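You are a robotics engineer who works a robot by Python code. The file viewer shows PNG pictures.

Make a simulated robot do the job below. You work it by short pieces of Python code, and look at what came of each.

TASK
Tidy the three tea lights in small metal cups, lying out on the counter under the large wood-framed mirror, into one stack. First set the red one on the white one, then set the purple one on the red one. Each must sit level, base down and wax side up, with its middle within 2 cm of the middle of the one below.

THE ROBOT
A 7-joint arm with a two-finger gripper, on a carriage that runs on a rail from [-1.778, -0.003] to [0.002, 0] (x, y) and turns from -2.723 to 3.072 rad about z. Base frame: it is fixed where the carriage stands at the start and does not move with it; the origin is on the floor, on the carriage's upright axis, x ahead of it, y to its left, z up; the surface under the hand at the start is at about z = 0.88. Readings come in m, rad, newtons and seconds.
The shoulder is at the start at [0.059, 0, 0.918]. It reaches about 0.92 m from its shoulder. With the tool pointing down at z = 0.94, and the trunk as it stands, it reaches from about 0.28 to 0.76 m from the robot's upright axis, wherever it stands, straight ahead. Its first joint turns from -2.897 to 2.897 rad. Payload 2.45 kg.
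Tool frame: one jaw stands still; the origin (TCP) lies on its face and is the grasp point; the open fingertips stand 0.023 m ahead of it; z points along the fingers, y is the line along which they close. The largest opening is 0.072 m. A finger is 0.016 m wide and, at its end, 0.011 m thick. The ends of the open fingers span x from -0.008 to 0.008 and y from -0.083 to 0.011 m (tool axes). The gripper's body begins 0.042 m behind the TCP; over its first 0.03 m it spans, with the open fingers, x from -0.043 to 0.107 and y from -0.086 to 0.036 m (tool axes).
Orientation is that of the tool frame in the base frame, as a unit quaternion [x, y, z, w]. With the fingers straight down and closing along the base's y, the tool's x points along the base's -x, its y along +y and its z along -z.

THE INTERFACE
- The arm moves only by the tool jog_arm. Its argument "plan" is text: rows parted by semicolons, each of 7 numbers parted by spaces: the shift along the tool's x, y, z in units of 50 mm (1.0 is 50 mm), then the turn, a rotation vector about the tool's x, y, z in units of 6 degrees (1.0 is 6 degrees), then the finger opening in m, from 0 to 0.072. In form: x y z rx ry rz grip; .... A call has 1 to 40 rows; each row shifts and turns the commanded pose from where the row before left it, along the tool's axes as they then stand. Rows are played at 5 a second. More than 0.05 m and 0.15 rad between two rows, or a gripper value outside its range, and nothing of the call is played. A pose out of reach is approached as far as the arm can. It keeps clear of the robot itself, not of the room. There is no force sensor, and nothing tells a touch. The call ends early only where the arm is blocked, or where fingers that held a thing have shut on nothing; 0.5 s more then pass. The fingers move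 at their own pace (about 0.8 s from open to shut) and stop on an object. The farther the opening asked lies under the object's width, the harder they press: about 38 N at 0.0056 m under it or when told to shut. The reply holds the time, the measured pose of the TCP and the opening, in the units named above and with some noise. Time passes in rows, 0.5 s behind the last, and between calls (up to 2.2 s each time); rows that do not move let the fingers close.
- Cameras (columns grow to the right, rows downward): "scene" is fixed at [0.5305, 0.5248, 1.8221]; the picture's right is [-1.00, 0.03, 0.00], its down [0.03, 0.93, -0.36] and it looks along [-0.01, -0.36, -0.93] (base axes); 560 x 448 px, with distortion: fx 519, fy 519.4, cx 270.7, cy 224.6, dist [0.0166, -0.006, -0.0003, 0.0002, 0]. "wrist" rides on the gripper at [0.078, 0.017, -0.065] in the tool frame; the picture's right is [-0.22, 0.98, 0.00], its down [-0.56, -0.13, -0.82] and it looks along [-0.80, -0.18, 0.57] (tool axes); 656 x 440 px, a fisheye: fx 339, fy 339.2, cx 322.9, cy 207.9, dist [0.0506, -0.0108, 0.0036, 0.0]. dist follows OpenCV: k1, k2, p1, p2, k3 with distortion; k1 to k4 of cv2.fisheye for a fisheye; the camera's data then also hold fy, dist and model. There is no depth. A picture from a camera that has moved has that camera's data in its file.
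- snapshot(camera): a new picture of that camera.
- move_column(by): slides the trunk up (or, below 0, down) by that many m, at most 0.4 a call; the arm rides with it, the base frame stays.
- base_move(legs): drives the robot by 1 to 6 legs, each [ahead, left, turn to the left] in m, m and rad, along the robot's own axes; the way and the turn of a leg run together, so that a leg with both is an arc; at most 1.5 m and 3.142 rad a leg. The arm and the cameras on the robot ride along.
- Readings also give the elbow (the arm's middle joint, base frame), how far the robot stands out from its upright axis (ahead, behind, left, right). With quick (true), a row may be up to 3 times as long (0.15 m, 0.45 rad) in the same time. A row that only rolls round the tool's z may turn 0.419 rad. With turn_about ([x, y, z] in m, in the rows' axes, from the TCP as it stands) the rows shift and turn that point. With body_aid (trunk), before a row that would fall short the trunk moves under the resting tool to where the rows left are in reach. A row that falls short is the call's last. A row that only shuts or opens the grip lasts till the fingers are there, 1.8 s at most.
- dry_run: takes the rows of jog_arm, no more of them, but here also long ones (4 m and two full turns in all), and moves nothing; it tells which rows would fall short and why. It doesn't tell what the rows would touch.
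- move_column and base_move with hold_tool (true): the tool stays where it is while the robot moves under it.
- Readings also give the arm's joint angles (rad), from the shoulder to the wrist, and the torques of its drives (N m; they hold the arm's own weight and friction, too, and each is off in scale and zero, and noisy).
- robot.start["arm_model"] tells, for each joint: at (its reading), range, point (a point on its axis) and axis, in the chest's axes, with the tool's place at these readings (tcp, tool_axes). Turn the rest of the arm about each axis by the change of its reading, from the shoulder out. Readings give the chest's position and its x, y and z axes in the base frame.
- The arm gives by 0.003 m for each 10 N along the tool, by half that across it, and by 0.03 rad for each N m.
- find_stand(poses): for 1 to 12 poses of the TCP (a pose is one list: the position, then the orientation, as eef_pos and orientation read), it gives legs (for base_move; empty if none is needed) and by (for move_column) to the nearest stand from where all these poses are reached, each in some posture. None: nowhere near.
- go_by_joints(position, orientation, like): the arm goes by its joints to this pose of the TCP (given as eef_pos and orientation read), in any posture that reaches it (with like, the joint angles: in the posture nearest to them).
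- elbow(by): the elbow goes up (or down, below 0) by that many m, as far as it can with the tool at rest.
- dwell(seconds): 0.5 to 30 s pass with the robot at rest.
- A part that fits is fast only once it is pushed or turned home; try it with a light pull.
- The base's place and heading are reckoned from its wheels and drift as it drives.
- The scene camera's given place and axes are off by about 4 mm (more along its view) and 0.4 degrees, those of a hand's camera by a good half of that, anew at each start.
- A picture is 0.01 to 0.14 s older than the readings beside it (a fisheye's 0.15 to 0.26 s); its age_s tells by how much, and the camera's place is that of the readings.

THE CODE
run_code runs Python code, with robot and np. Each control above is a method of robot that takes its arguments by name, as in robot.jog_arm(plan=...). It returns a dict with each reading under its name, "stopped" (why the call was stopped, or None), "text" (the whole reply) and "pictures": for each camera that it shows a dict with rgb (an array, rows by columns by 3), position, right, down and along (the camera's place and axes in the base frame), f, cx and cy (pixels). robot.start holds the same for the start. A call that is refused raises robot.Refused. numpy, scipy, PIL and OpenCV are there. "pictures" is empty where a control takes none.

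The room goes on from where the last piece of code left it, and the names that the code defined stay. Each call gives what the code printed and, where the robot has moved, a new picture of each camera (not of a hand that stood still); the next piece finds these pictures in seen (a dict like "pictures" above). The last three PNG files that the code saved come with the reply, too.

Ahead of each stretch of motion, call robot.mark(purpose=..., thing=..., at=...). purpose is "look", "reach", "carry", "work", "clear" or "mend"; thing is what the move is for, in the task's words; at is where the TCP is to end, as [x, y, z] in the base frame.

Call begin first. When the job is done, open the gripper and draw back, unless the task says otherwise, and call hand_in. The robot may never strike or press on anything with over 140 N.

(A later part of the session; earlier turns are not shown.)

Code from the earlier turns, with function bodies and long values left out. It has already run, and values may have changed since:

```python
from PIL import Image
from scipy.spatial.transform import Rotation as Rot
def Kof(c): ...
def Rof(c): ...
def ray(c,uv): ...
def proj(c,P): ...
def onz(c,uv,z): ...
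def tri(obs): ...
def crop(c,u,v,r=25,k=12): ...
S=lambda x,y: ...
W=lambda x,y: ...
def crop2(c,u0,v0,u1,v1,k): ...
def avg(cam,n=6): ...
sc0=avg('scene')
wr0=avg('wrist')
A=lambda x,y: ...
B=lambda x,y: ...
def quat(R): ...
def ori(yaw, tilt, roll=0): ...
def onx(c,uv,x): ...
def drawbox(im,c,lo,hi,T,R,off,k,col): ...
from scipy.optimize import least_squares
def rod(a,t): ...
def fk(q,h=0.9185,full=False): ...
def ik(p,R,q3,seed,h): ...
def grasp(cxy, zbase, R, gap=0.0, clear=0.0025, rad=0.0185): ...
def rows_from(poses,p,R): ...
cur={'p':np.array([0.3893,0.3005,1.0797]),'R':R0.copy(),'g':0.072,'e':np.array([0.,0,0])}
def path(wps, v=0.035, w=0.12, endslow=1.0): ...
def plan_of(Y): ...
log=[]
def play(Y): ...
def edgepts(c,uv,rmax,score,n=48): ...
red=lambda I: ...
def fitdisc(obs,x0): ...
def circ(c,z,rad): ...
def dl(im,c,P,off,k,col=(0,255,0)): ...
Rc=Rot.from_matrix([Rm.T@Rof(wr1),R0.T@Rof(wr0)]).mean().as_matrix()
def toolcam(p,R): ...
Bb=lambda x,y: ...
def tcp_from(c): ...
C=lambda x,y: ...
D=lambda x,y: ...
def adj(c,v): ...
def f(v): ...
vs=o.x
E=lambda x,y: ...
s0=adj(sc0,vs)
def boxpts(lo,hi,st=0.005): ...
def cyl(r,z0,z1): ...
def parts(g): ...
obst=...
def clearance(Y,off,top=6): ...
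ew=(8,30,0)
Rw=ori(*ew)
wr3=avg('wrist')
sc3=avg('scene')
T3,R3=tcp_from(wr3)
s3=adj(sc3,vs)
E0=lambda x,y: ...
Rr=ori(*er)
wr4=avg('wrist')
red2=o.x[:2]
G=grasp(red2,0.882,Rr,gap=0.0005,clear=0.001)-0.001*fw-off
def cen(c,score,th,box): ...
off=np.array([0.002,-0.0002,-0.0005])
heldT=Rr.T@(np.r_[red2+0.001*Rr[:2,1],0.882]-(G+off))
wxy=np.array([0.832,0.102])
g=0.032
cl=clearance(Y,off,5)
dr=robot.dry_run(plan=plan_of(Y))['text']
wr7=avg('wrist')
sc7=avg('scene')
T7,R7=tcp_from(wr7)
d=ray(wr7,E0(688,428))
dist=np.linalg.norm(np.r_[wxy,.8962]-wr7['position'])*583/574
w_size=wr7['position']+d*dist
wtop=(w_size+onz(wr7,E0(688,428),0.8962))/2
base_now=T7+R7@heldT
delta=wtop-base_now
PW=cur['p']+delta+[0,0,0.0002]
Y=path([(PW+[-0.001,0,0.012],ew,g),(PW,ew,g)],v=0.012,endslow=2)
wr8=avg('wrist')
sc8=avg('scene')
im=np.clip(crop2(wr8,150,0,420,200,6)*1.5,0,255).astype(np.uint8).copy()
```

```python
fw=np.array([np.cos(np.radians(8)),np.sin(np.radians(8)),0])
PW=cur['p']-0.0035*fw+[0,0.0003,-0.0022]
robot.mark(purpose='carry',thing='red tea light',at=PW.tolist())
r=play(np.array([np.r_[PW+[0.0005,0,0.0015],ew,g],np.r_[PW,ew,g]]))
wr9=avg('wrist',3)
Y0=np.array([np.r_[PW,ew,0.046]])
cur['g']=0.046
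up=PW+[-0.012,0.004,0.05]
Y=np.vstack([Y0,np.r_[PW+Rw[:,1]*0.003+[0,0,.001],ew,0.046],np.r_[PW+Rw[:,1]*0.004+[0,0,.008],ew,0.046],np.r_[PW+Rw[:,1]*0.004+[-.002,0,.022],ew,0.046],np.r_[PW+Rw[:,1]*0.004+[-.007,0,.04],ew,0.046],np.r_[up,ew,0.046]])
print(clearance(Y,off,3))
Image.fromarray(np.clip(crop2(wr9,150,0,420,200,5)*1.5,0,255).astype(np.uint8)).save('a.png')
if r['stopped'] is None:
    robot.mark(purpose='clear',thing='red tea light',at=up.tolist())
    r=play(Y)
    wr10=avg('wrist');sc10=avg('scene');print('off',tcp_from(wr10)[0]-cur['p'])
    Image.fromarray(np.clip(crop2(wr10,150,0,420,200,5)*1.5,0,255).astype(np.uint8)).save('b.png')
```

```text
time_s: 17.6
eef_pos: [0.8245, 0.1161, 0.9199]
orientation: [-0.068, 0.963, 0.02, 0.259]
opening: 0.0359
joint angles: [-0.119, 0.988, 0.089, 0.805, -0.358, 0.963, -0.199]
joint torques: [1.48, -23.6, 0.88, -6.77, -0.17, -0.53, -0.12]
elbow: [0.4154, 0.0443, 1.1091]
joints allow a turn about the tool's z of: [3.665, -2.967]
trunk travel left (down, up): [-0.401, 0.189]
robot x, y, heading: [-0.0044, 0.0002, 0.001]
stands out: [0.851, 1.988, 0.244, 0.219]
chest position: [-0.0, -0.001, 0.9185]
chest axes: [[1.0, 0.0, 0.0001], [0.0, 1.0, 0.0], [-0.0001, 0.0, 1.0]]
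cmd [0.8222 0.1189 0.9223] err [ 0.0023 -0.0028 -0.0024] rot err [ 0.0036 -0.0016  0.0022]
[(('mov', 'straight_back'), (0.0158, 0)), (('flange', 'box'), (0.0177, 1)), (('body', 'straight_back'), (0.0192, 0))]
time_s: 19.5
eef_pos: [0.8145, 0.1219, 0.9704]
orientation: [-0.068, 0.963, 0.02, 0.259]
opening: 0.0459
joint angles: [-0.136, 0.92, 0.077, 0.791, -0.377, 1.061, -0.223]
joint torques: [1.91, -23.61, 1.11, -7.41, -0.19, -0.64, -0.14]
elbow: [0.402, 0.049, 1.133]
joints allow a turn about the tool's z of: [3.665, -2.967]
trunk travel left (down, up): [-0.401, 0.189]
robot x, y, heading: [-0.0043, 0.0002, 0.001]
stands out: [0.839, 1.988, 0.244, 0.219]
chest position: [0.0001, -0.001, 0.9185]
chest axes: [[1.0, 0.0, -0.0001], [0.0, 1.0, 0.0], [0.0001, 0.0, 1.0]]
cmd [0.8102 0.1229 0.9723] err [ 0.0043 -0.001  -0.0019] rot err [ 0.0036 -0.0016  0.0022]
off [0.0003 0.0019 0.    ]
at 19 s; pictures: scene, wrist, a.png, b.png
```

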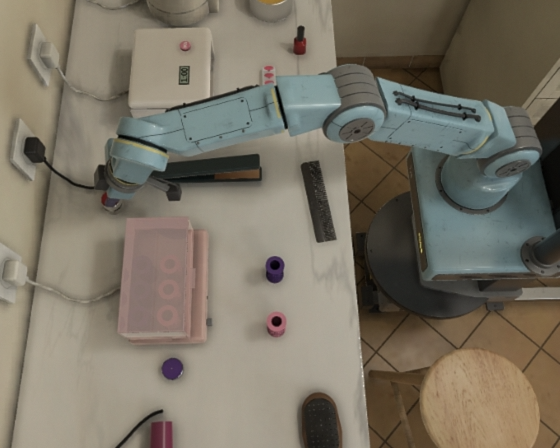

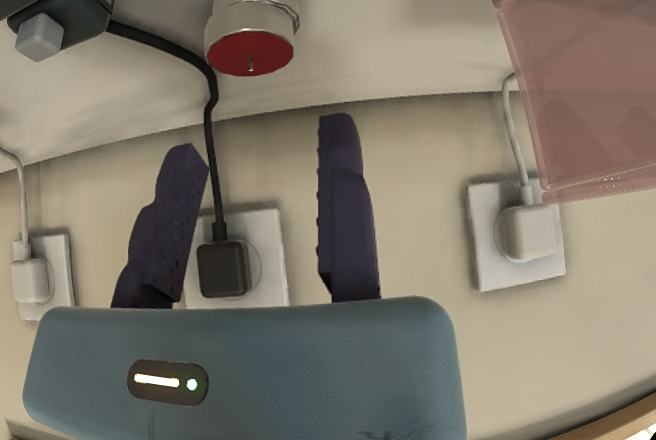

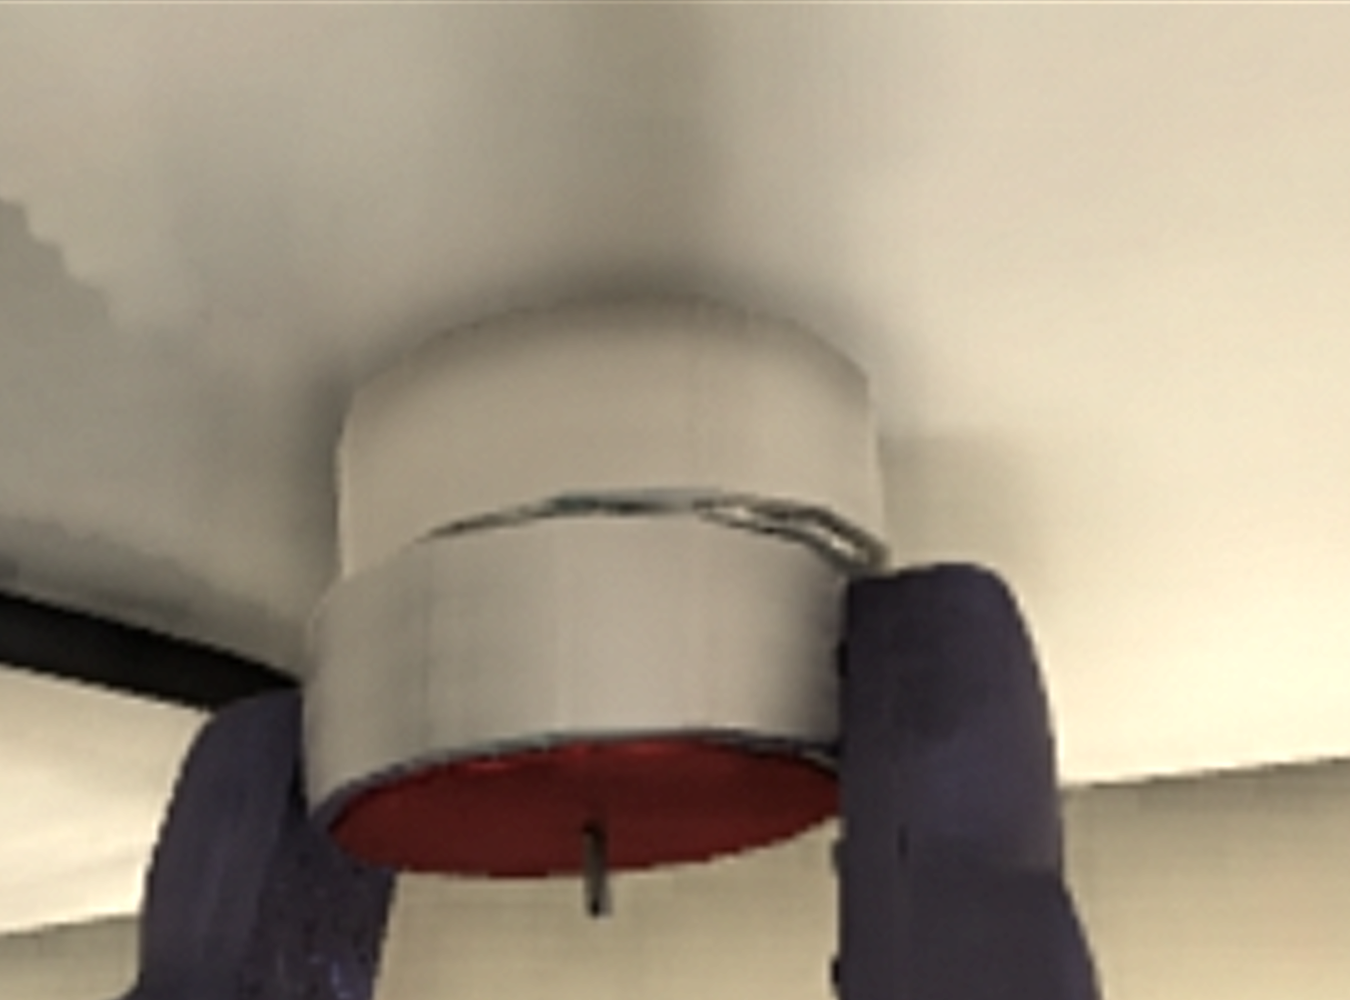

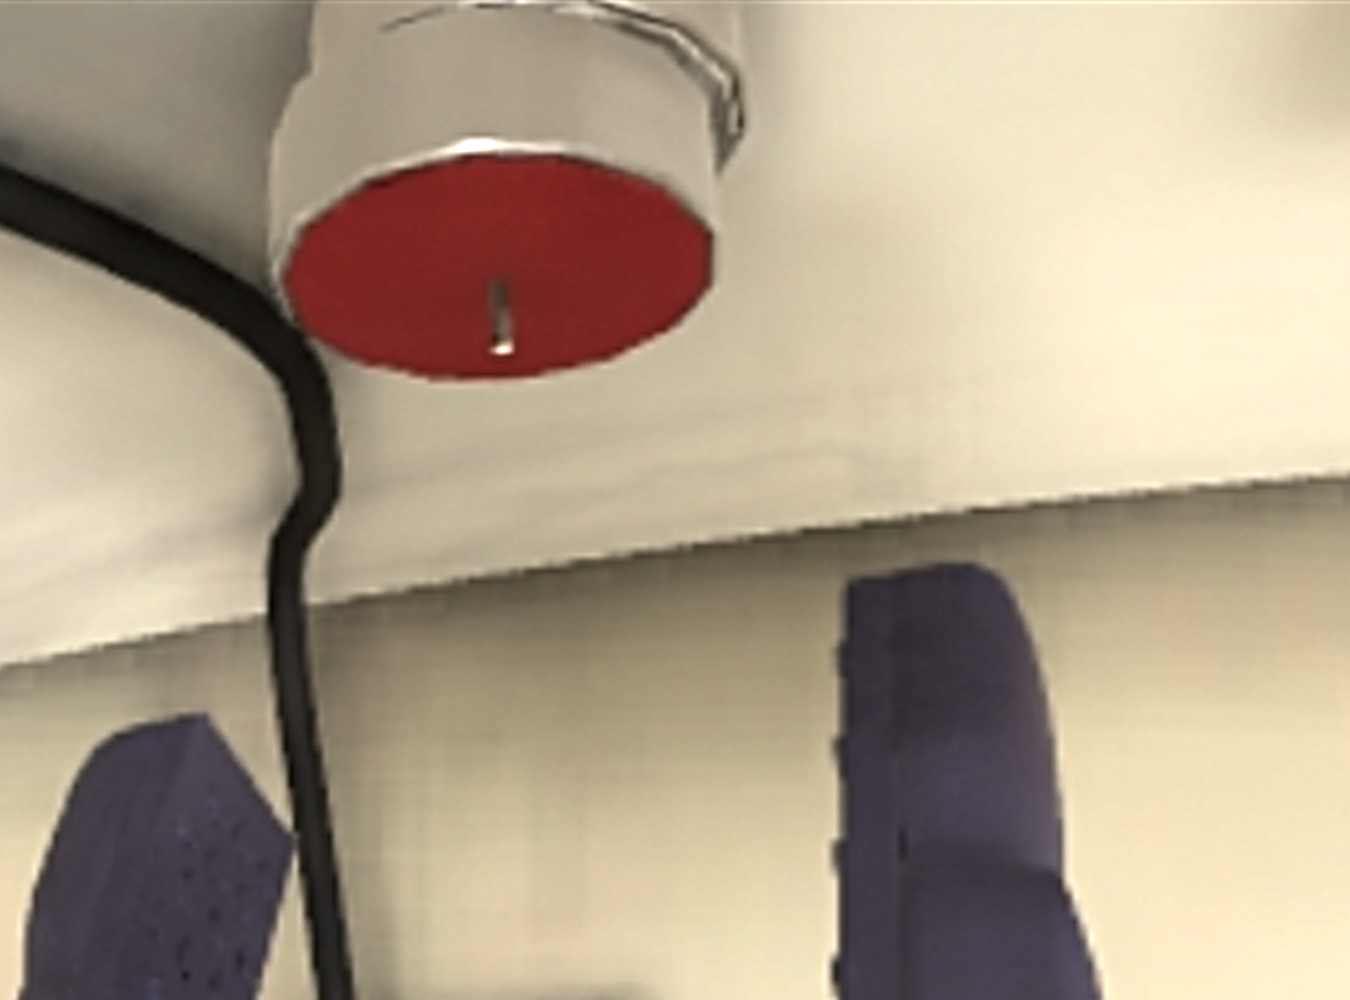

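```python
Image.fromarray(np.vstack([np.hstack([crop2(wr3,550,10,656,110,8),crop2(wr4,500,110,606,210,8)]),np.hstack([crop2(wr0,430,160,536,260,8),crop2(sc0,110,335,216,435,8)])])).save('a.png')
pur=lambda I:I[...,2]-I[...,1]
ep0=edgepts(wr0,(456.5,208.5),20,pur); eps=edgepts(sc0,(172,368),17,pur)
print(onz(wr0,ep0,.8962).mean(0),onz(s0,eps,.8962).mean(0),tri([(wr0,ep0.mean(0)),(wr4,(530,159))]))
pxy=np.array([0.6995,0.419])
for t in (40,45,50):
  for yaw in(-20,-25,-30,-35,-40):
    e=(yaw,t,-180);R=ori(*e);p=grasp(pxy,0.882,R,gap=0.002,clear=0.0015)
    w=p-R[:,2]*0.1816
    print(t,yaw,round(np.linalg.norm(w-[0.06,0,0.9185]),3),[(k,v[0]) for k,v in clearance(np.array([np.r_[p,e,0.05]]),np.zeros(3),4)])
```

```text
[0.699  0.4194 0.8962] [0.701  0.419  0.8962] (array([0.6985, 0.4205, 0.8945]), [0.0018, 0.0018])
40 -20 0.691 [(('body', 'box'), 0.0033), (('fix', 'boxbase'), 0.0042), (('fix', 'box'), 0.0082), (('body', 'boxbase'), 0.0096)]
40 -25 0.699 [(('fix', 'boxbase'), 0.0043), (('body', 'box'), 0.0079), (('fix', 'box'), 0.0083), (('cam', 'box'), 0.0122)]
40 -30 0.709 [(('fix', 'boxbase'), 0.0047), (('fix', 'box'), 0.0087), (('cam', 'box'), 0.0122), (('body', 'box'), 0.0128)]
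40 -35 0.719 [(('fix', 'boxbase'), 0.0055), (('body', 'dryer'), 0.0083), (('fix', 'box'), 0.0095), (('cam', 'box'), 0.0122)]
40 -40 0.729 [(('body', 'dryer'), 0.0054), (('fix', 'boxbase'), 0.0064), (('fix', 'box'), 0.0104), (('cam', 'box'), 0.0122)]
45 -20 0.682 [(('fix', 'boxbase'), 0.0045), (('body', 'box'), 0.0084), (('fix', 'box'), 0.0085), (('body', 'boxbase'), 0.0094)]
45 -25 0.692 [(('fix', 'boxbase'), 0.0047), (('fix', 'box'), 0.0087), (('body', 'box'), 0.0135), (('cam', 'box'), 0.0136)]
45 -30 0.703 [(('fix', 'boxbase'), 0.0052), (('fix', 'box'), 0.0092), (('body', 'dryer'), 0.0135), (('cam', 'box'), 0.0136)]
45 -35 0.714 [(('fix', 'boxbase'), 0.006), (('body', 'dryer'), 0.0077), (('fix', 'box'), 0.01), (('cam', 'box'), 0.0136)]
45 -40 0.725 [(('body', 'dryer'), 0.0022), (('fix', 'boxbase'), 0.0071), (('fix', 'box'), 0.0111), (('cam', 'box'), 0.0136)]
50 -20 0.674 [(('fix', 'boxbase'), 0.0049), (('fix', 'box'), 0.0089), (('body', 'boxbase'), 0.0094), (('cam', 'box'), 0.014)]
50 -25 0.685 [(('fix', 'boxbase'), 0.0052), (('fix', 'box'), 0.0092), (('cam', 'box'), 0.014), (('body', 'boxbase'), 0.0148)]
50 -30 0.697 [(('fix', 'boxbase'), 0.0058), (('fix', 'box'), 0.0098), (('body', 'dryer'), 0.0133), (('cam', 'box'), 0.014)]
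50 -35 0.709 [(('fix', 'boxbase'), 0.0067), (('body', 'dryer'), 0.0075), (('fix', 'box'), 0.0107), (('cam', 'box'), 0.0142)]
50 -40 0.722 [(('body', 'dryer'), 0.0021), (('fix', 'boxbase'), 0.0078), (('fix', 'box'), 0.0118), (('mov', 'dryer'), 0.0128)]
at 19 s; pictures: a.png
```

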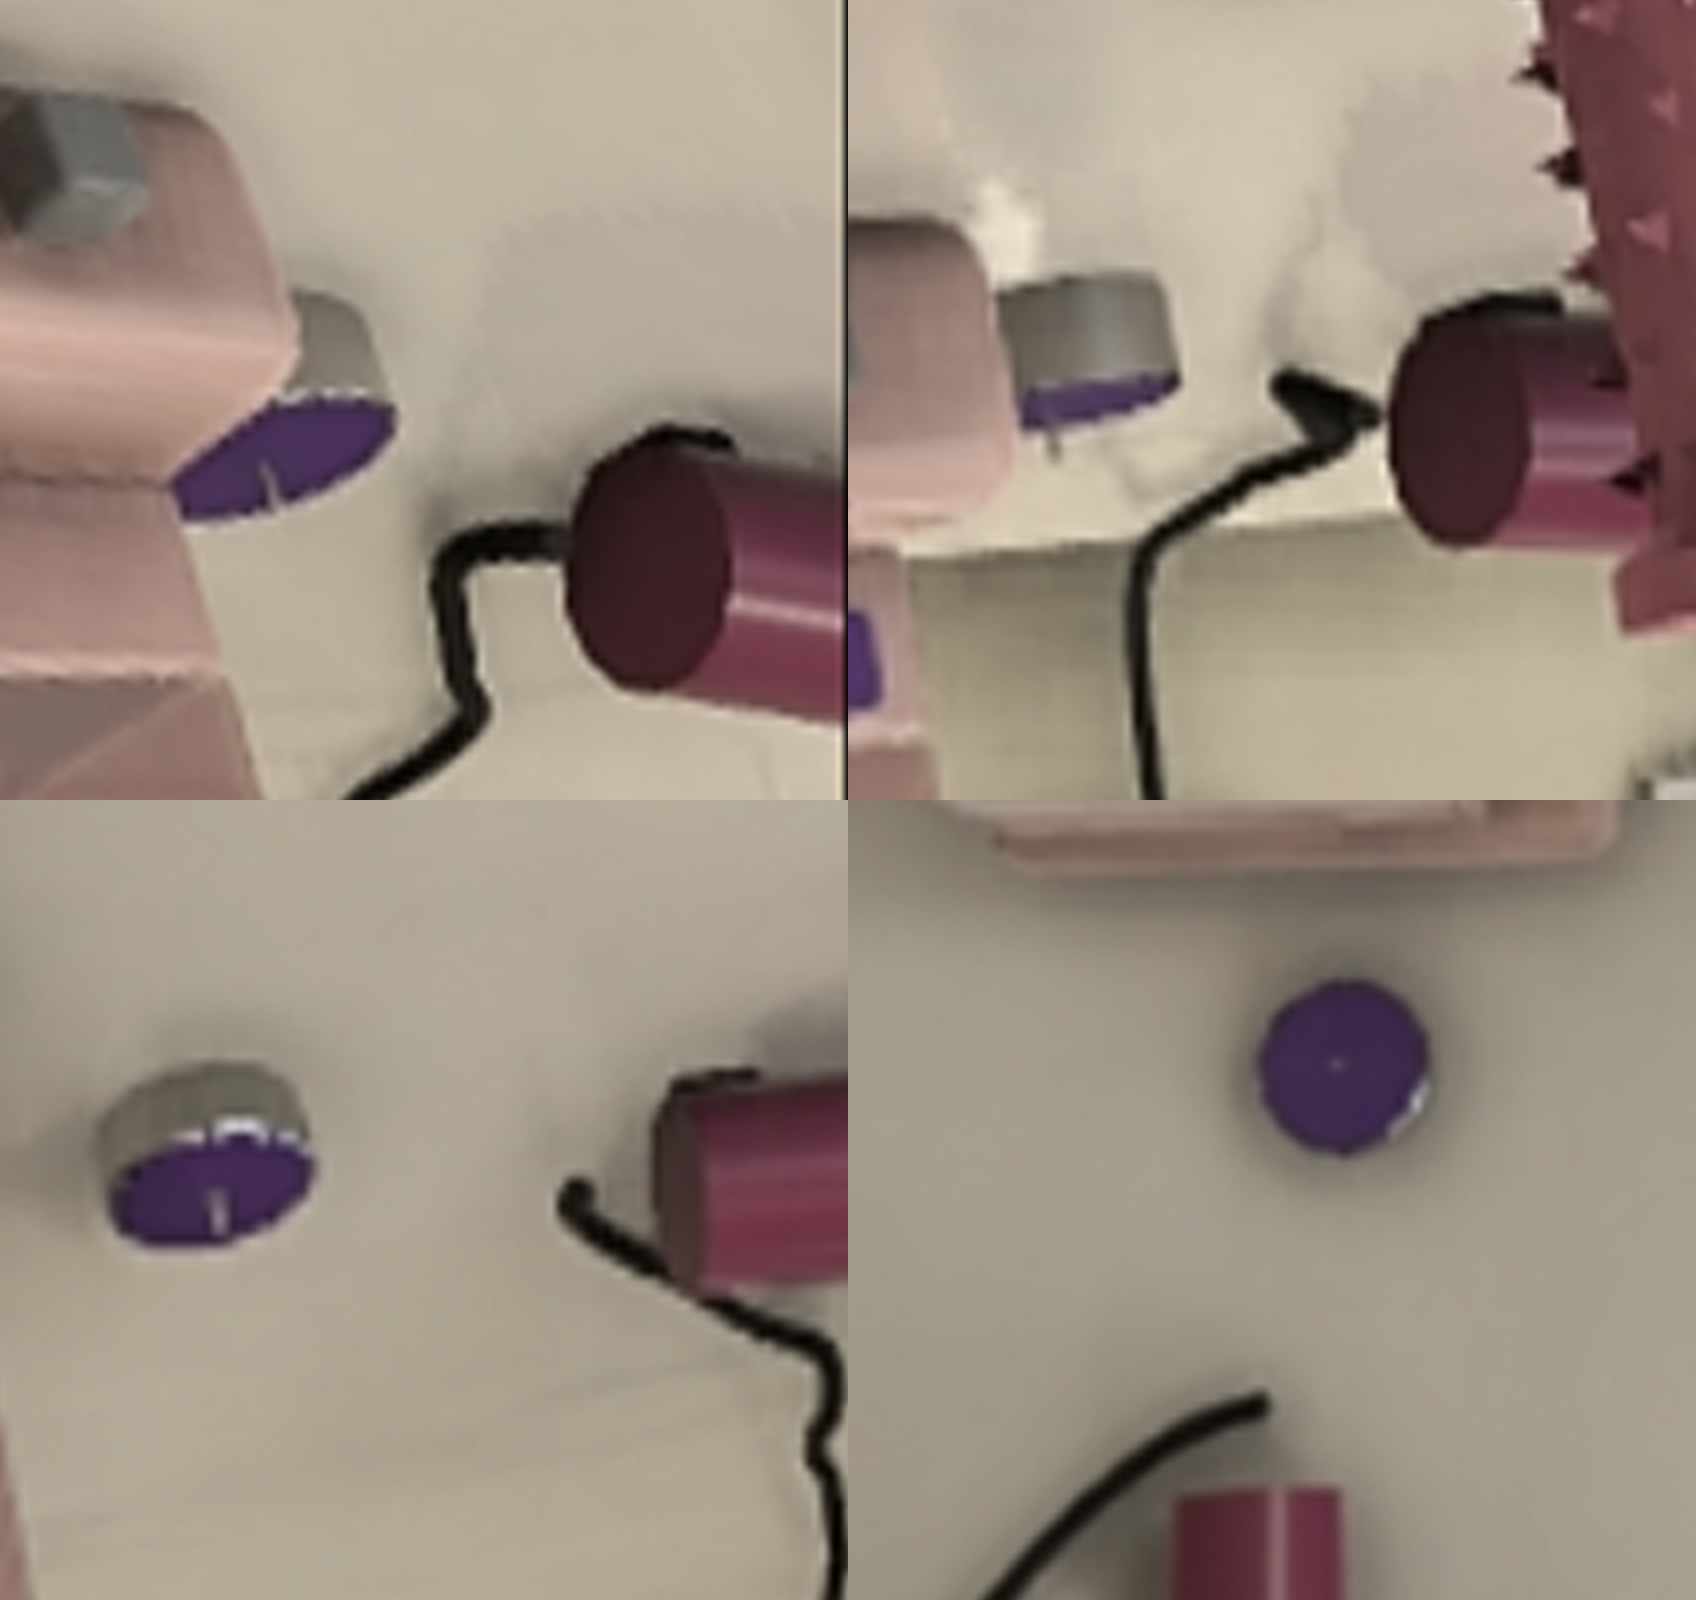

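```python
print('box base +y',onz(s0,np.array([(110+(1060-848)/8,335+77/8),(110+(1580-848)/8,335+64/8)]),0.885))
print('dryer end',tri([(wr3,(550+650/8,10+570/8)),(wr4,(500+(1460-848)/8,110+430/8)),(wr0,(430+680/8,160+395/8)),(s0,(110+(1265-848)/8,335+693/8))]))
print('cable end',tri([(wr4,(500+(1285-848)/8,110+383/8)),(wr0,(430+578/8,160+390/8)),(s0,(110+(1265-848)/8,335+603/8))]))
obst['boxbase']=([.637,.168,.88],[.785,.374,.925]); obst['stack']=([.812,.08,.88],[.852,.122,.917])
ep=(-28,47,-180);Rp=ori(*ep)
GP=grasp(pxy,0.882,Rp,gap=0.001,clear=0.0015)
off=np.array([0.003,-0.001,-0.002])
pre=GP-Rp[:,2]*0.03+[0,0,0.018]-off
g=0.05
Y=path([(np.array([0.775,0.135,1.035]),(6,35,-12),g),(np.array([0.71,0.24,1.07]),(-3,42,-85),g),(np.array([0.665,0.385,1.045]),(-17,47,-165),g),(np.array([0.655,0.425,0.99]),(-25,47,-180),g),(pre,ep,g)],v=0.04,w=0.135)
print(len(Y),pre,clearance(Y,off,6),robot.dry_run(plan=plan_of(Y))['text'],sep='\n')
# whole remainder
ew2=(0,47,-180);Rw2=ori(*ew2);PW2=grasp((0.832,0.1),0.9095,Rw2,clear=.0015)
for yaw in(-8,-4,0,4,8):
    e=(yaw,47,-180);R=ori(*e);p=grasp((0.832,0.1),0.9095,R,clear=.0015)
    seq=[(y[:3],ori(*y[3:6]),g) for y in Y[1::2]]+[(GP-off,Rp,g),(pre,Rp,g),(np.array([.655,.42,1.03]),ori(-22,47,-180),g),(np.array([.70,.25,1.045]),ori(-12,47,-180),g),(np.array([.78,.1,1.02]),R,g),(p+[0,0,.03],R,g),(p,R,g),(p+[-.05,0,.1],R,g)]
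    print(yaw,robot.dry_run(plan=rows_from(seq,cur['p'],cur['R']))['text'],[(k,v[0]) for k,v in clearance(np.array([np.r_[p,e,0.046]]),np.zeros(3),7) if k[1]!='stack'])
```

```text
box base +y [[0.7674 0.3758 0.885 ]
 [0.6522 0.3759 0.885 ]]
dryer end (array([0.7129, 0.5053, 0.9008]), [0.0012, 0.0018, 0.001, 0.0006])
cable end (array([0.7199, 0.486 , 0.8904]), [0.0078, 0.0054, 0.0046])
26
[0.6579 0.4184 0.9455]
[(('fix', 'box'), (0.0204, 25)), (('fix', 'boxbase'), (0.0216, 25)), (('body', 'box'), (0.0249, 0)), (('mov', 'dryer'), (0.0249, 25)), (('cam', 'box'), (0.0278, 0)), (('fix', 'stack'), (0.0314, 0))]
every row is in reach
-8 every row is in reach [(('body', 'box'), 0.0024), (('fix', 'straight_back'), 0.0115), (('motor', 'straight_back'), 0.0136), (('body', 'straight_back'), 0.0171), (('body', 'boxbase'), 0.0207)]
-4 every row is in reach [(('body', 'box'), 0.0083), (('motor', 'straight_back'), 0.0086), (('fix', 'straight_back'), 0.011), (('body', 'straight_back'), 0.0171), (('body', 'boxbase'), 0.0219)]
0 every row is in reach [(('motor', 'straight_back'), 0.0045), (('fix', 'straight_back'), 0.0106), (('body', 'box'), 0.0145), (('body', 'straight_back'), 0.0171), (('body', 'boxbase'), 0.0237)]
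4 every row is in reach [(('motor', 'straight_back'), 0.0038), (('fix', 'straight_back'), 0.0112), (('body', 'straight_back'), 0.0171), (('body', 'box'), 0.0178), (('body', 'boxbase'), 0.0261)]
8 every row is in reach [(('motor', 'straight_back'), 0.0038), (('fix', 'straight_back'), 0.0121), (('body', 'straight_back'), 0.0171), (('body', 'box'), 0.0208), (('body', 'boxbase'), 0.0291)]
at 19 s; pictures: scene, wrist
```

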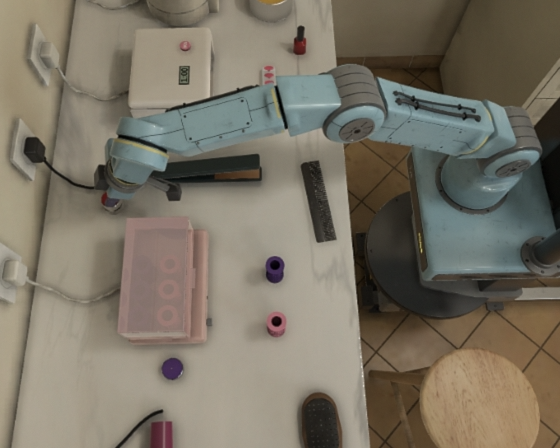

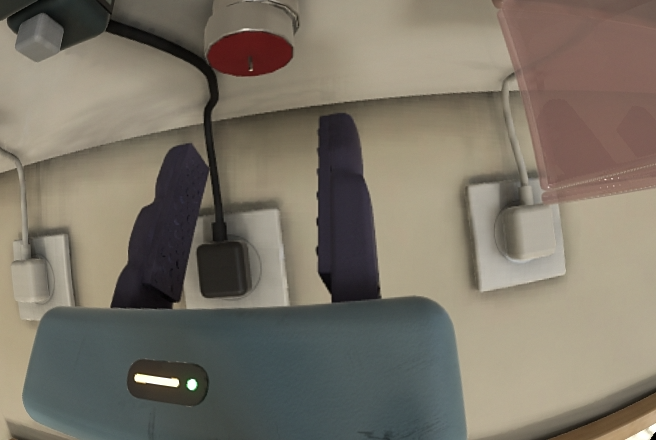

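```python
im1=np.clip(crop2(wr7,0,0,140,140,6)*1.6,0,255).astype(np.uint8).copy(); im2=np.clip(crop2(wr10,0,0,140,140,6)*1.6,0,255).astype(np.uint8).copy()
print(tri([(wr7,(22,115)),(wr10,(38,50)),(s0,(70+558/8,130+305/8))]))
lo,hi=[.766,.034,.91],[.779,.047,.922]
for im,c in((im1,wr7),(im2,wr10)):
    drawbox(im,c,lo,hi,np.zeros(3),np.eye(3),(0,0),6,(0,255,0))
    drawbox(im,c,[.76,.024,.882],[.795,.057,.915],np.zeros(3),np.eye(3),(0,0),6,(255,255,0))
im3=np.clip(crop2(sc3,230,130,335,235,8)*1.4,0,255).astype(np.uint8).copy(); im4=np.clip(crop2(sc7,85,125,190,230,8)*1.4,0,255).astype(np.uint8).copy()
for im,c,T,R,o_ in((im3,s3,T3,R3,(230,130)),(im4,s3,T7,R7,(85,125))):
    drawbox(im,c,[-.043,-.019,-.082],[-.02,.019,-.045],T,R,o_,8,(0,255,0))
    drawbox(im,c,[-.022,-.074,-.088],[.022,.032,-.042],T,R,o_,8,(255,0,0))
    drawbox(im,c,[-.015,-.015,-.028],[.015,.015,0.002],T+R@[.078,.017,-.065],R@Rc,o_,8,(255,255,0))
Image.fromarray(np.vstack([np.hstack([im1,im2]),np.hstack([im3,im4])])).save('a.png')
```

```text
(array([0.7753, 0.0457, 0.9249]), [0.0008, 0.0005, 0.0009])
at 19 s; pictures: a.png
```

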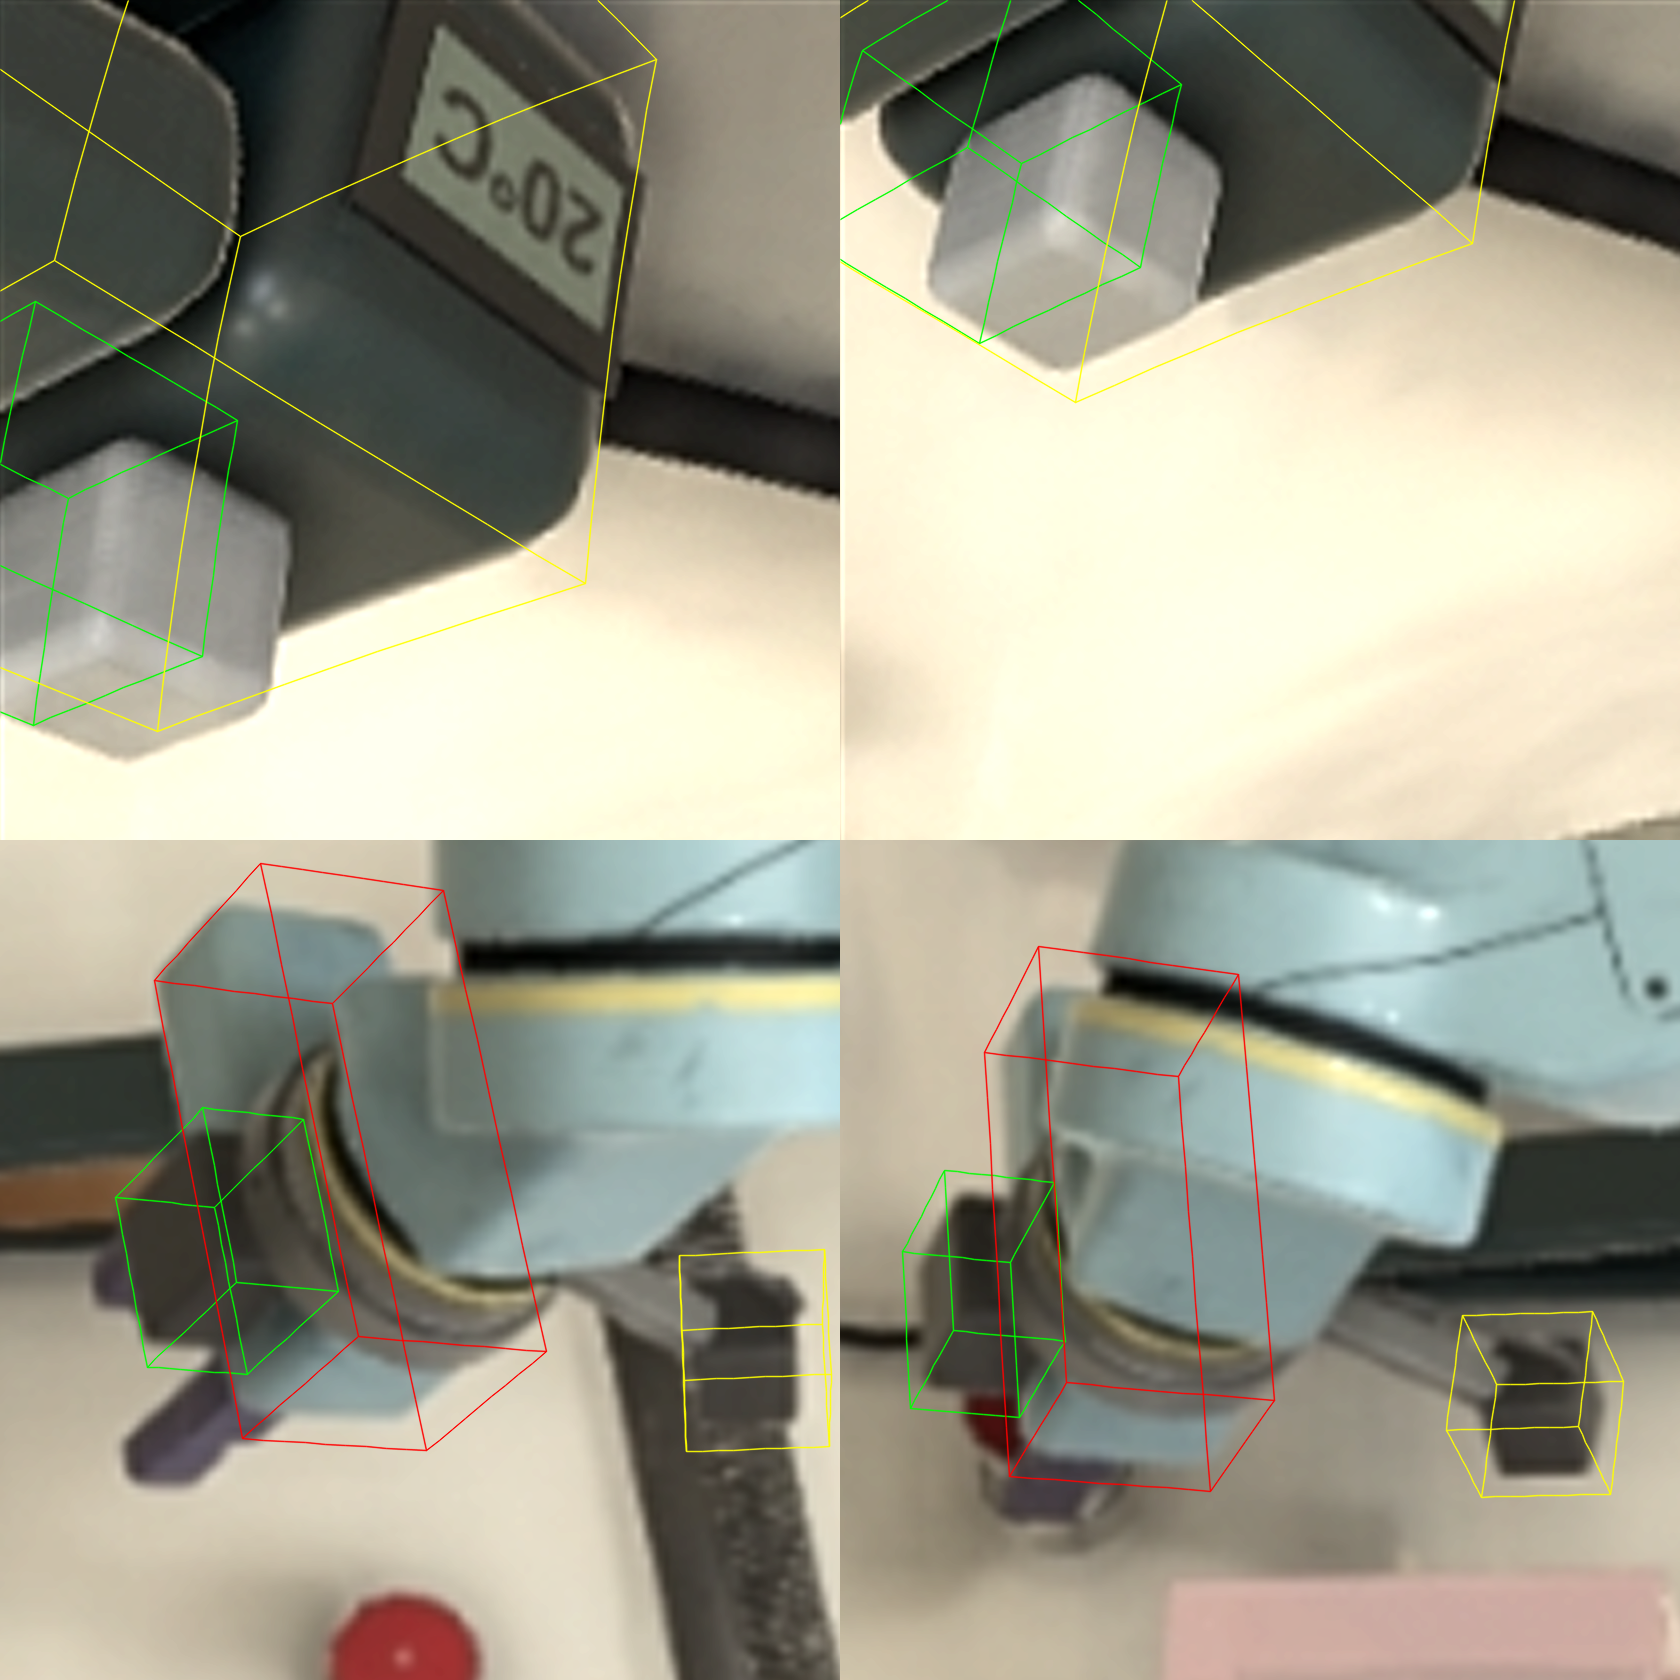

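```python
obst['straight_back']=([.755,.024,.88],[.797,.059,.915]); obst['straight_b2']=([.70,.024,.88],[.755,.059,.925]); obst['button']=([.768,.037,.88],[.783,.052,.926])
obst['dryer']=([.694,.503,.88],[.733,.66,.92]); obst['boxbase']=([.637,.168,.88],[.785,.376,.925])
ep=(-30,43,-180);Rp=ori(*ep)
GP=grasp(pxy,0.882,Rp,gap=0.001,clear=0.0015)
pre=GP-Rp[:,2]*0.025+[0,0,0.015]-off
Y=path([(np.array([0.775,0.135,1.035]),(6,35,-12),g),(np.array([0.71,0.24,1.07]),(-3,41,-85),g),(np.array([0.66,0.385,1.045]),(-17,44,-165),g),(np.array([0.655,0.422,0.99]),(-25,44,-180),g),(pre,ep,g)],v=0.04,w=0.14)
cl=clearance(Y,off,5); dr=robot.dry_run(plan=plan_of(Y))['text']; print(len(Y),cl,dr)
print('grasp',clearance(np.array([np.r_[GP,ep,0.05]]),np.zeros(3),5))
for yaw in(-3,0,3):
    e=(yaw,43,-180);R=ori(*e);p=grasp((0.832,0.1),0.9095,R,clear=.0015)
    seq=[(y[:3],ori(*y[3:6]),g) for y in Y[1::2]]+[(GP-off,Rp,g),(pre,Rp,g),(np.array([.655,.42,1.03]),ori(-22,43,-180),g),(np.array([.70,.25,1.045]),ori(-12,43,-180),g),(np.array([.78,.1,1.02]),R,g),(p+[0,0,.03],R,g),(p,R,g),(p+[-.05,0,.1],R,g)]
    t=robot.dry_run(plan=rows_from(seq,cur['p'],cur['R']))['text']
    if yaw==0: ok=t.startswith('every')
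    print(yaw,t,[(k,v[0]) for k,v in clearance(np.array([np.r_[p,e,0.046]]),np.zeros(3),7) if k[1]!='stack'])
if ok and dr.startswith('every') and cl[0][1][0]>0.015:
    robot.mark(purpose='reach',thing='purple tea light',at=(GP-off).tolist())
    r=play(Y)
    wr11=avg('wrist');sc11=avg('scene');T11,R11=tcp_from(wr11);print('off',T11-cur['p'],Rot.from_matrix(R11@cur['R'].T).as_rotvec())
    im=crop2(wr11,0,0,656,440,2.5).copy()
    for z in(0.8962,0.882): dl(im,wr11,circ(pxy,z,0.0185),(0,0),2.5)
    Image.fromarray(im).save('a.png')
    Image.fromarray(np.clip(crop2(sc11,110,300,280,448,8)*1.3,0,255).astype(np.uint8)).save('c.png')
```

```text
25 [(('fix', 'boxbase'), (0.0158, 24)), (('fix', 'box'), (0.0184, 24)), (('body', 'box'), (0.0249, 0)), (('cam', 'box'), (0.0278, 0)), (('mov', 'dryer'), (0.0308, 24))] every row is in reach
grasp [(('fix', 'boxbase'), (0.0069, 0)), (('fix', 'box'), (0.0099, 0)), (('cam', 'box'), (0.0131, 0)), (('body', 'box'), (0.0165, 0)), (('body', 'dryer'), (0.0168, 0))]
-3 every row is in reach [(('body', 'box'), 0.0101), (('motor', 'straight_b2'), 0.0143), (('motor', 'button'), 0.0205), (('fix', 'straight_back'), 0.0223), (('body', 'button'), 0.023)]
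0 every row is in reach [(('motor', 'straight_b2'), 0.0134), (('body', 'box'), 0.0145), (('motor', 'button'), 0.0171), (('motor', 'straight_back'), 0.0221), (('body', 'button'), 0.023)]
3 every row is in reach [(('motor', 'straight_b2'), 0.0138), (('motor', 'button'), 0.0141), (('body', 'box'), 0.017), (('motor', 'straight_back'), 0.0219), (('body', 'button'), 0.023)]
time_s: 24.9
eef_pos: [0.6669, 0.4147, 0.9386]
orientation: [0.899, -0.24, 0.353, 0.093]
opening: 0.05
joint angles: [-0.75, 1.018, 0.028, 0.757, -1.21, 1.461, -2.054]
joint torques: [1.37, -25.06, 0.64, -6.57, -0.77, -0.52, 0.02]
elbow: [0.3268, 0.2515, 1.0996]
joints allow a turn about the tool's z of: [5.236, -0.873]
trunk travel left (down, up): [-0.401, 0.189]
robot x, y, heading: [-0.0044, 0.0002, 0.001]
stands out: [0.716, 1.988, 0.544, 0.219]
chest position: [-0.0, -0.001, 0.9185]
chest axes: [[1.0, 0.0, 0.0], [0.0, 1.0, 0.0], [0.0, 0.0, 1.0]]
cmd [0.6635 0.4166 0.9411] err [ 0.0034 -0.0019 -0.0025] rot err [0.0033 0.0013 0.0027]
off [ 0.0033 -0.0018  0.0012] [0.006  0.0041 0.0015]
at 25 s; pictures: scene, wrist, a.png, c.png
```

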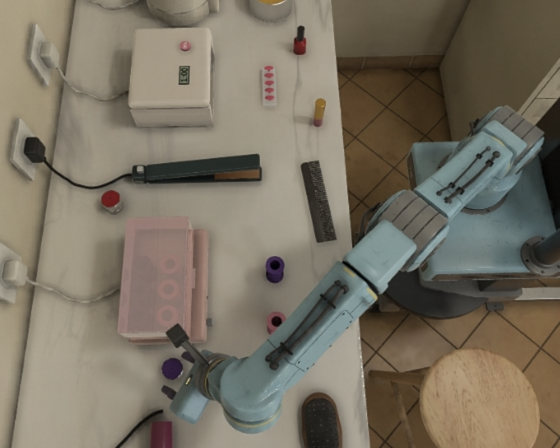

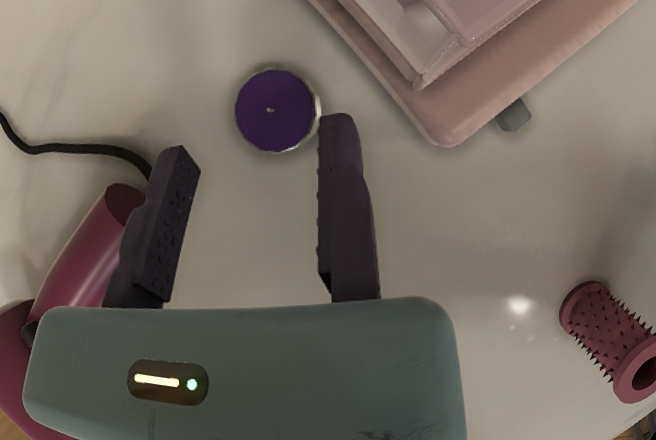

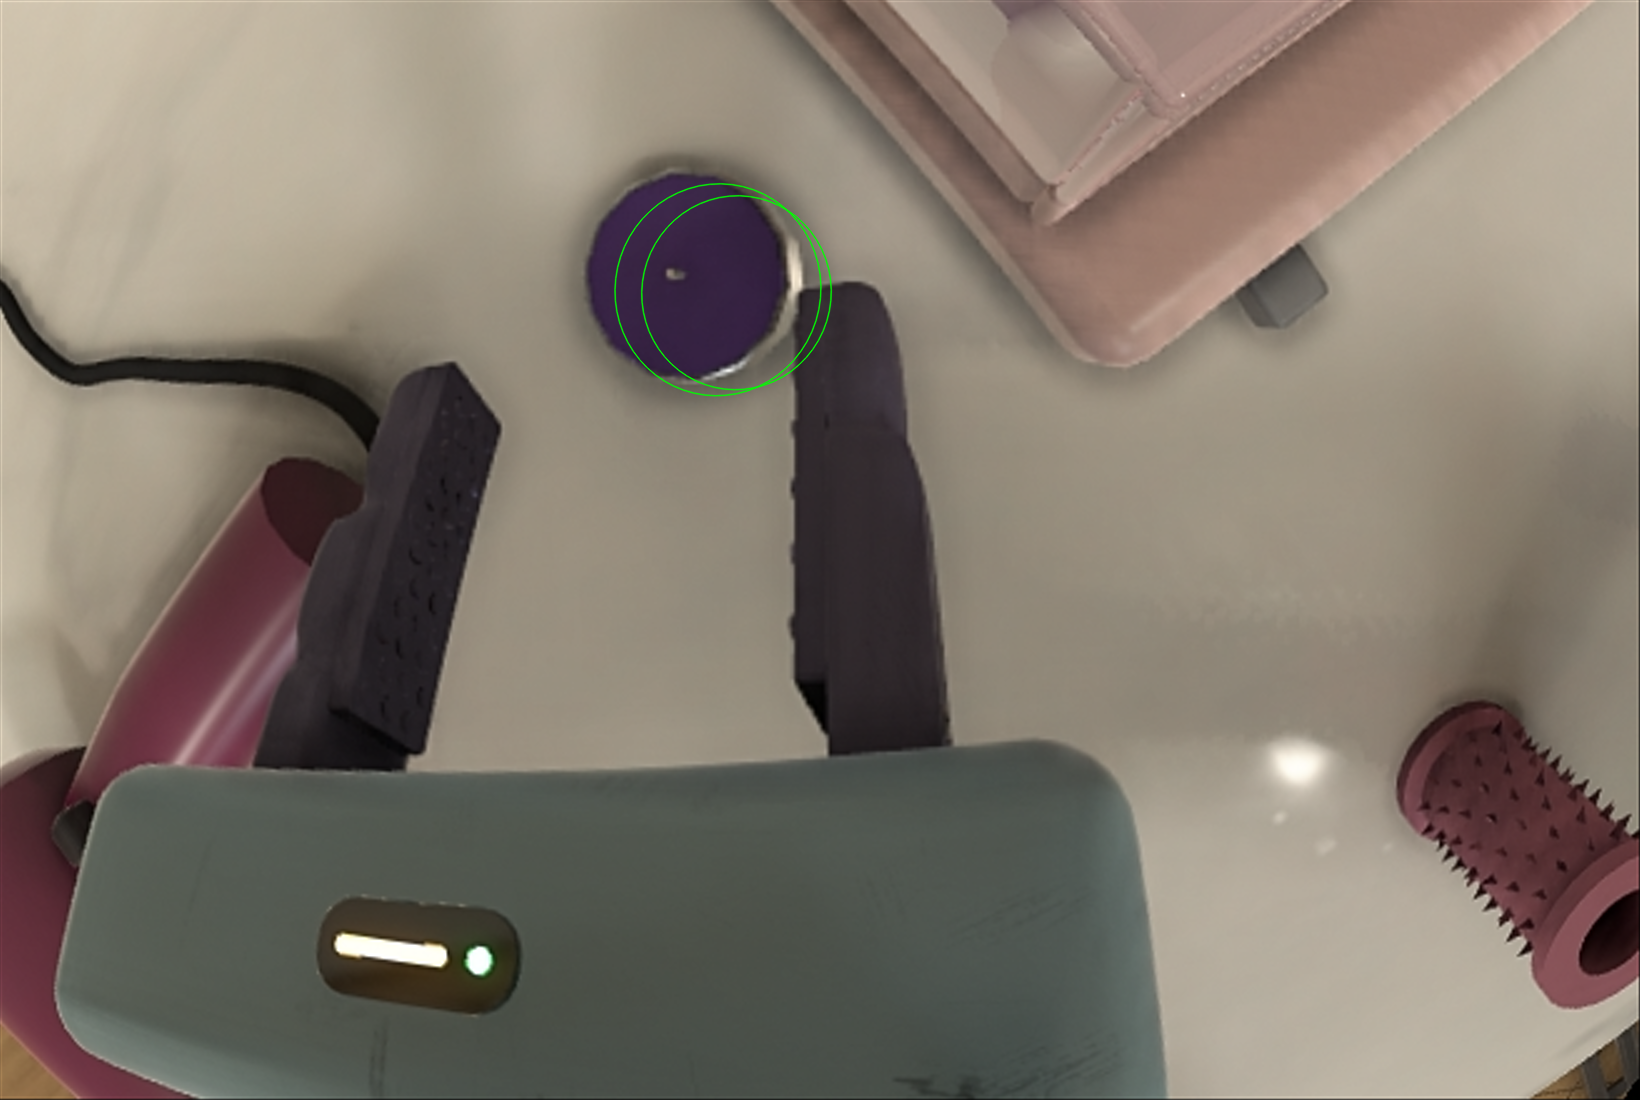

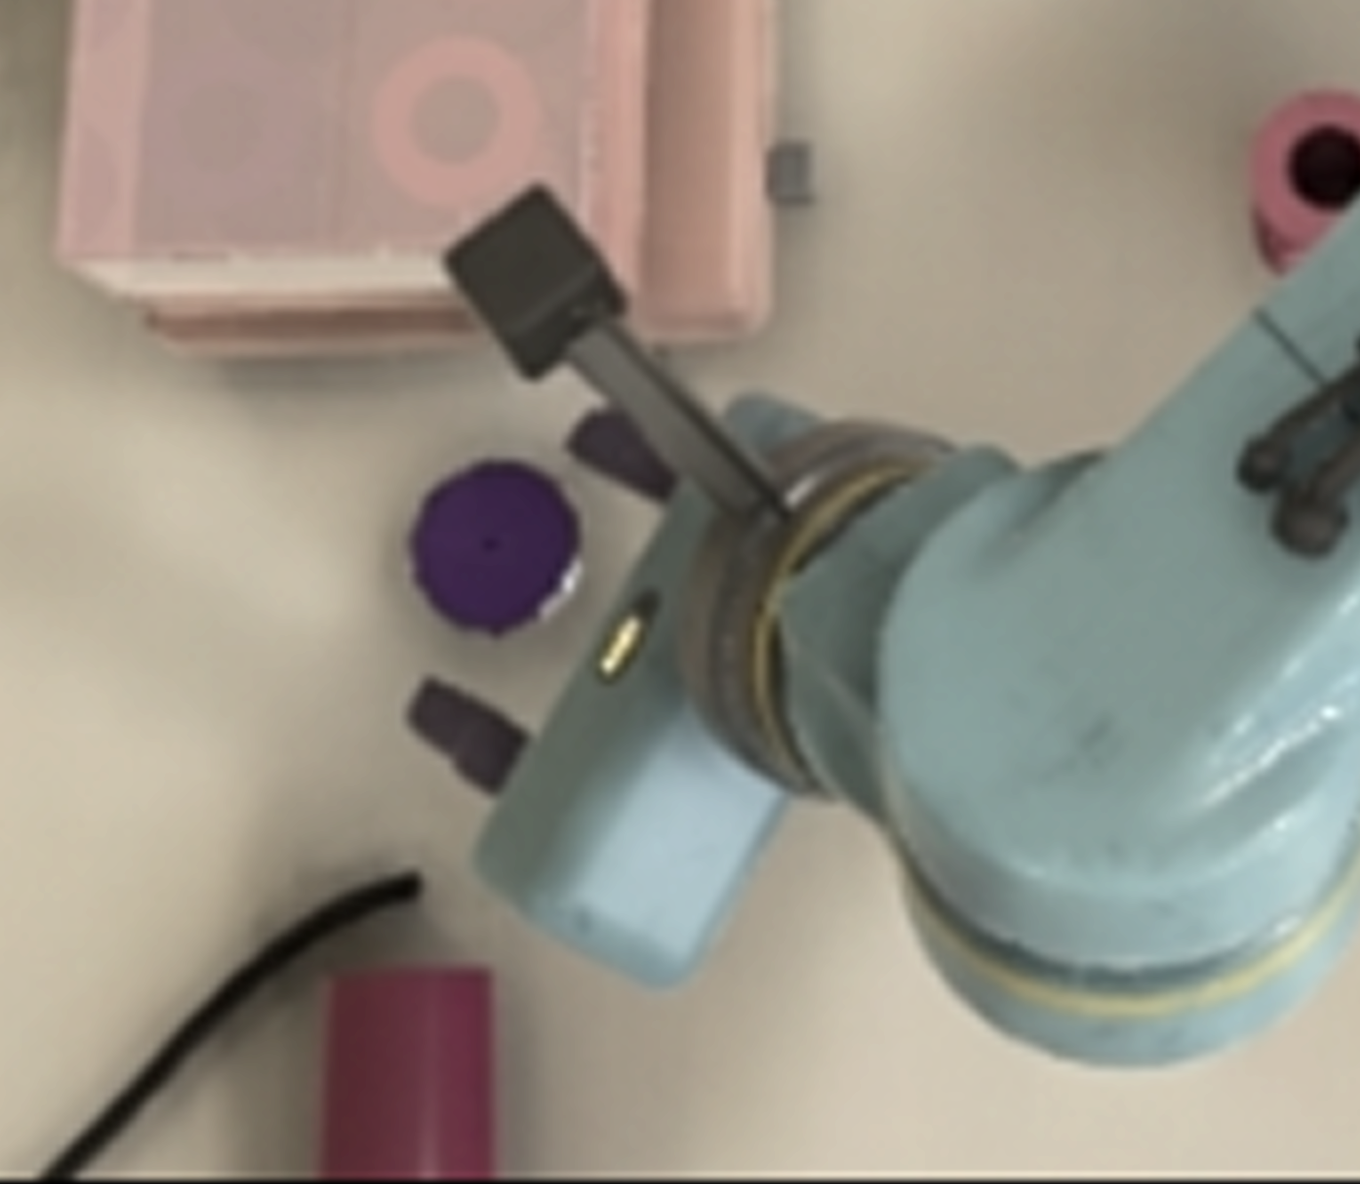

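```python
e11=edgepts(wr11,(274,110),52,pur)
def fitc(c,e,z):
    rp=onz(c,e,z); return least_squares(lambda x:np.linalg.norm(rp[:,:2]-x[:2],axis=1)-x[2],np.r_[np.median(rp[:,:2],0),.0175],loss='cauchy',f_scale=0.0005).x
for z in(0.894,0.8962,0.898): print(z,fitc(wr11,e11,z))
print('T11',T11,'fk',fk(np.array(r['joint angles']))[0]-cur['p'])
for c_,r_ in log[3:]: print(c_['p'],np.array(r_['eef_pos'])-c_['p'],fk(np.array(r_['joint angles']))[0]-c_['p'])
print('box top corner',onz(wr11,W(1168,115),0.985),'base edge',onz(wr11,np.array([W(850,92),W(1050,322)]),0.886))
s11=adj(sc11,vs)
print('tips by scene',onz(s11,np.array([(110+570/8,300+447/8),(110+430/8,300+680/8)]),(T11+R11@[.008,0,.023])[2]),T11+R11@[.008,0,.023],T11+R11@[.008,-.05,.023])
es=edgepts(sc11,(110,199),15,red); print('red on white',fitc(s11,es,0.9097),onz(s0,A(311,317),0.8962))
```

```text
0.894 [0.7059 0.4224 0.018 ]
0.8962 [0.7054 0.422  0.0178]
0.898 [0.7049 0.4216 0.0175]
T11 [0.6668 0.4148 0.9423] fk [ 0.0044 -0.0025 -0.0034]
[0.4914 0.1964 0.9369] [ 0.0045 -0.0013 -0.0037] [ 0.0051 -0.0015 -0.0029]
[0.4942 0.1912 0.9086] [ 0.003  -0.0025 -0.0032] [ 0.0039 -0.0015 -0.0029]
[0.4972 0.1882 0.9306] [ 0.0046 -0.0018 -0.0025] [ 0.0049 -0.0017 -0.0016]
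[0.8146 0.12   0.9488] [ 0.0043 -0.0006 -0.0034] [ 0.0049 -0.0001 -0.0026]
[0.8256 0.119  0.9245] [ 0.0051 -0.0024 -0.0045] [ 0.0049 -0.0032 -0.0031]
[0.8222 0.1189 0.9223] [ 0.0023 -0.0028 -0.0024] [ 0.0047 -0.0027 -0.0027]
[0.8102 0.1229 0.9723] [ 0.0043 -0.001  -0.0019] [ 0.0033 -0.0002 -0.0022]
[0.6635 0.4166 0.9411] [ 0.0034 -0.0019 -0.0025] [ 0.0044 -0.0025 -0.0034]
box top corner [0.6721 0.3728 0.985 ] base edge [[0.7138 0.3785 0.886 ]
 [0.6588 0.3768 0.886 ]]
tips by scene [[0.6802 0.4033 0.9308]
 [0.7071 0.4493 0.9308]] [0.6854 0.4041 0.9308] [0.7103 0.4475 0.9309]
red on white [0.8312 0.1011 0.0169] [0.8311 0.1046 0.8962]
at 25 s; pictures: none, as the robot has not moved
```

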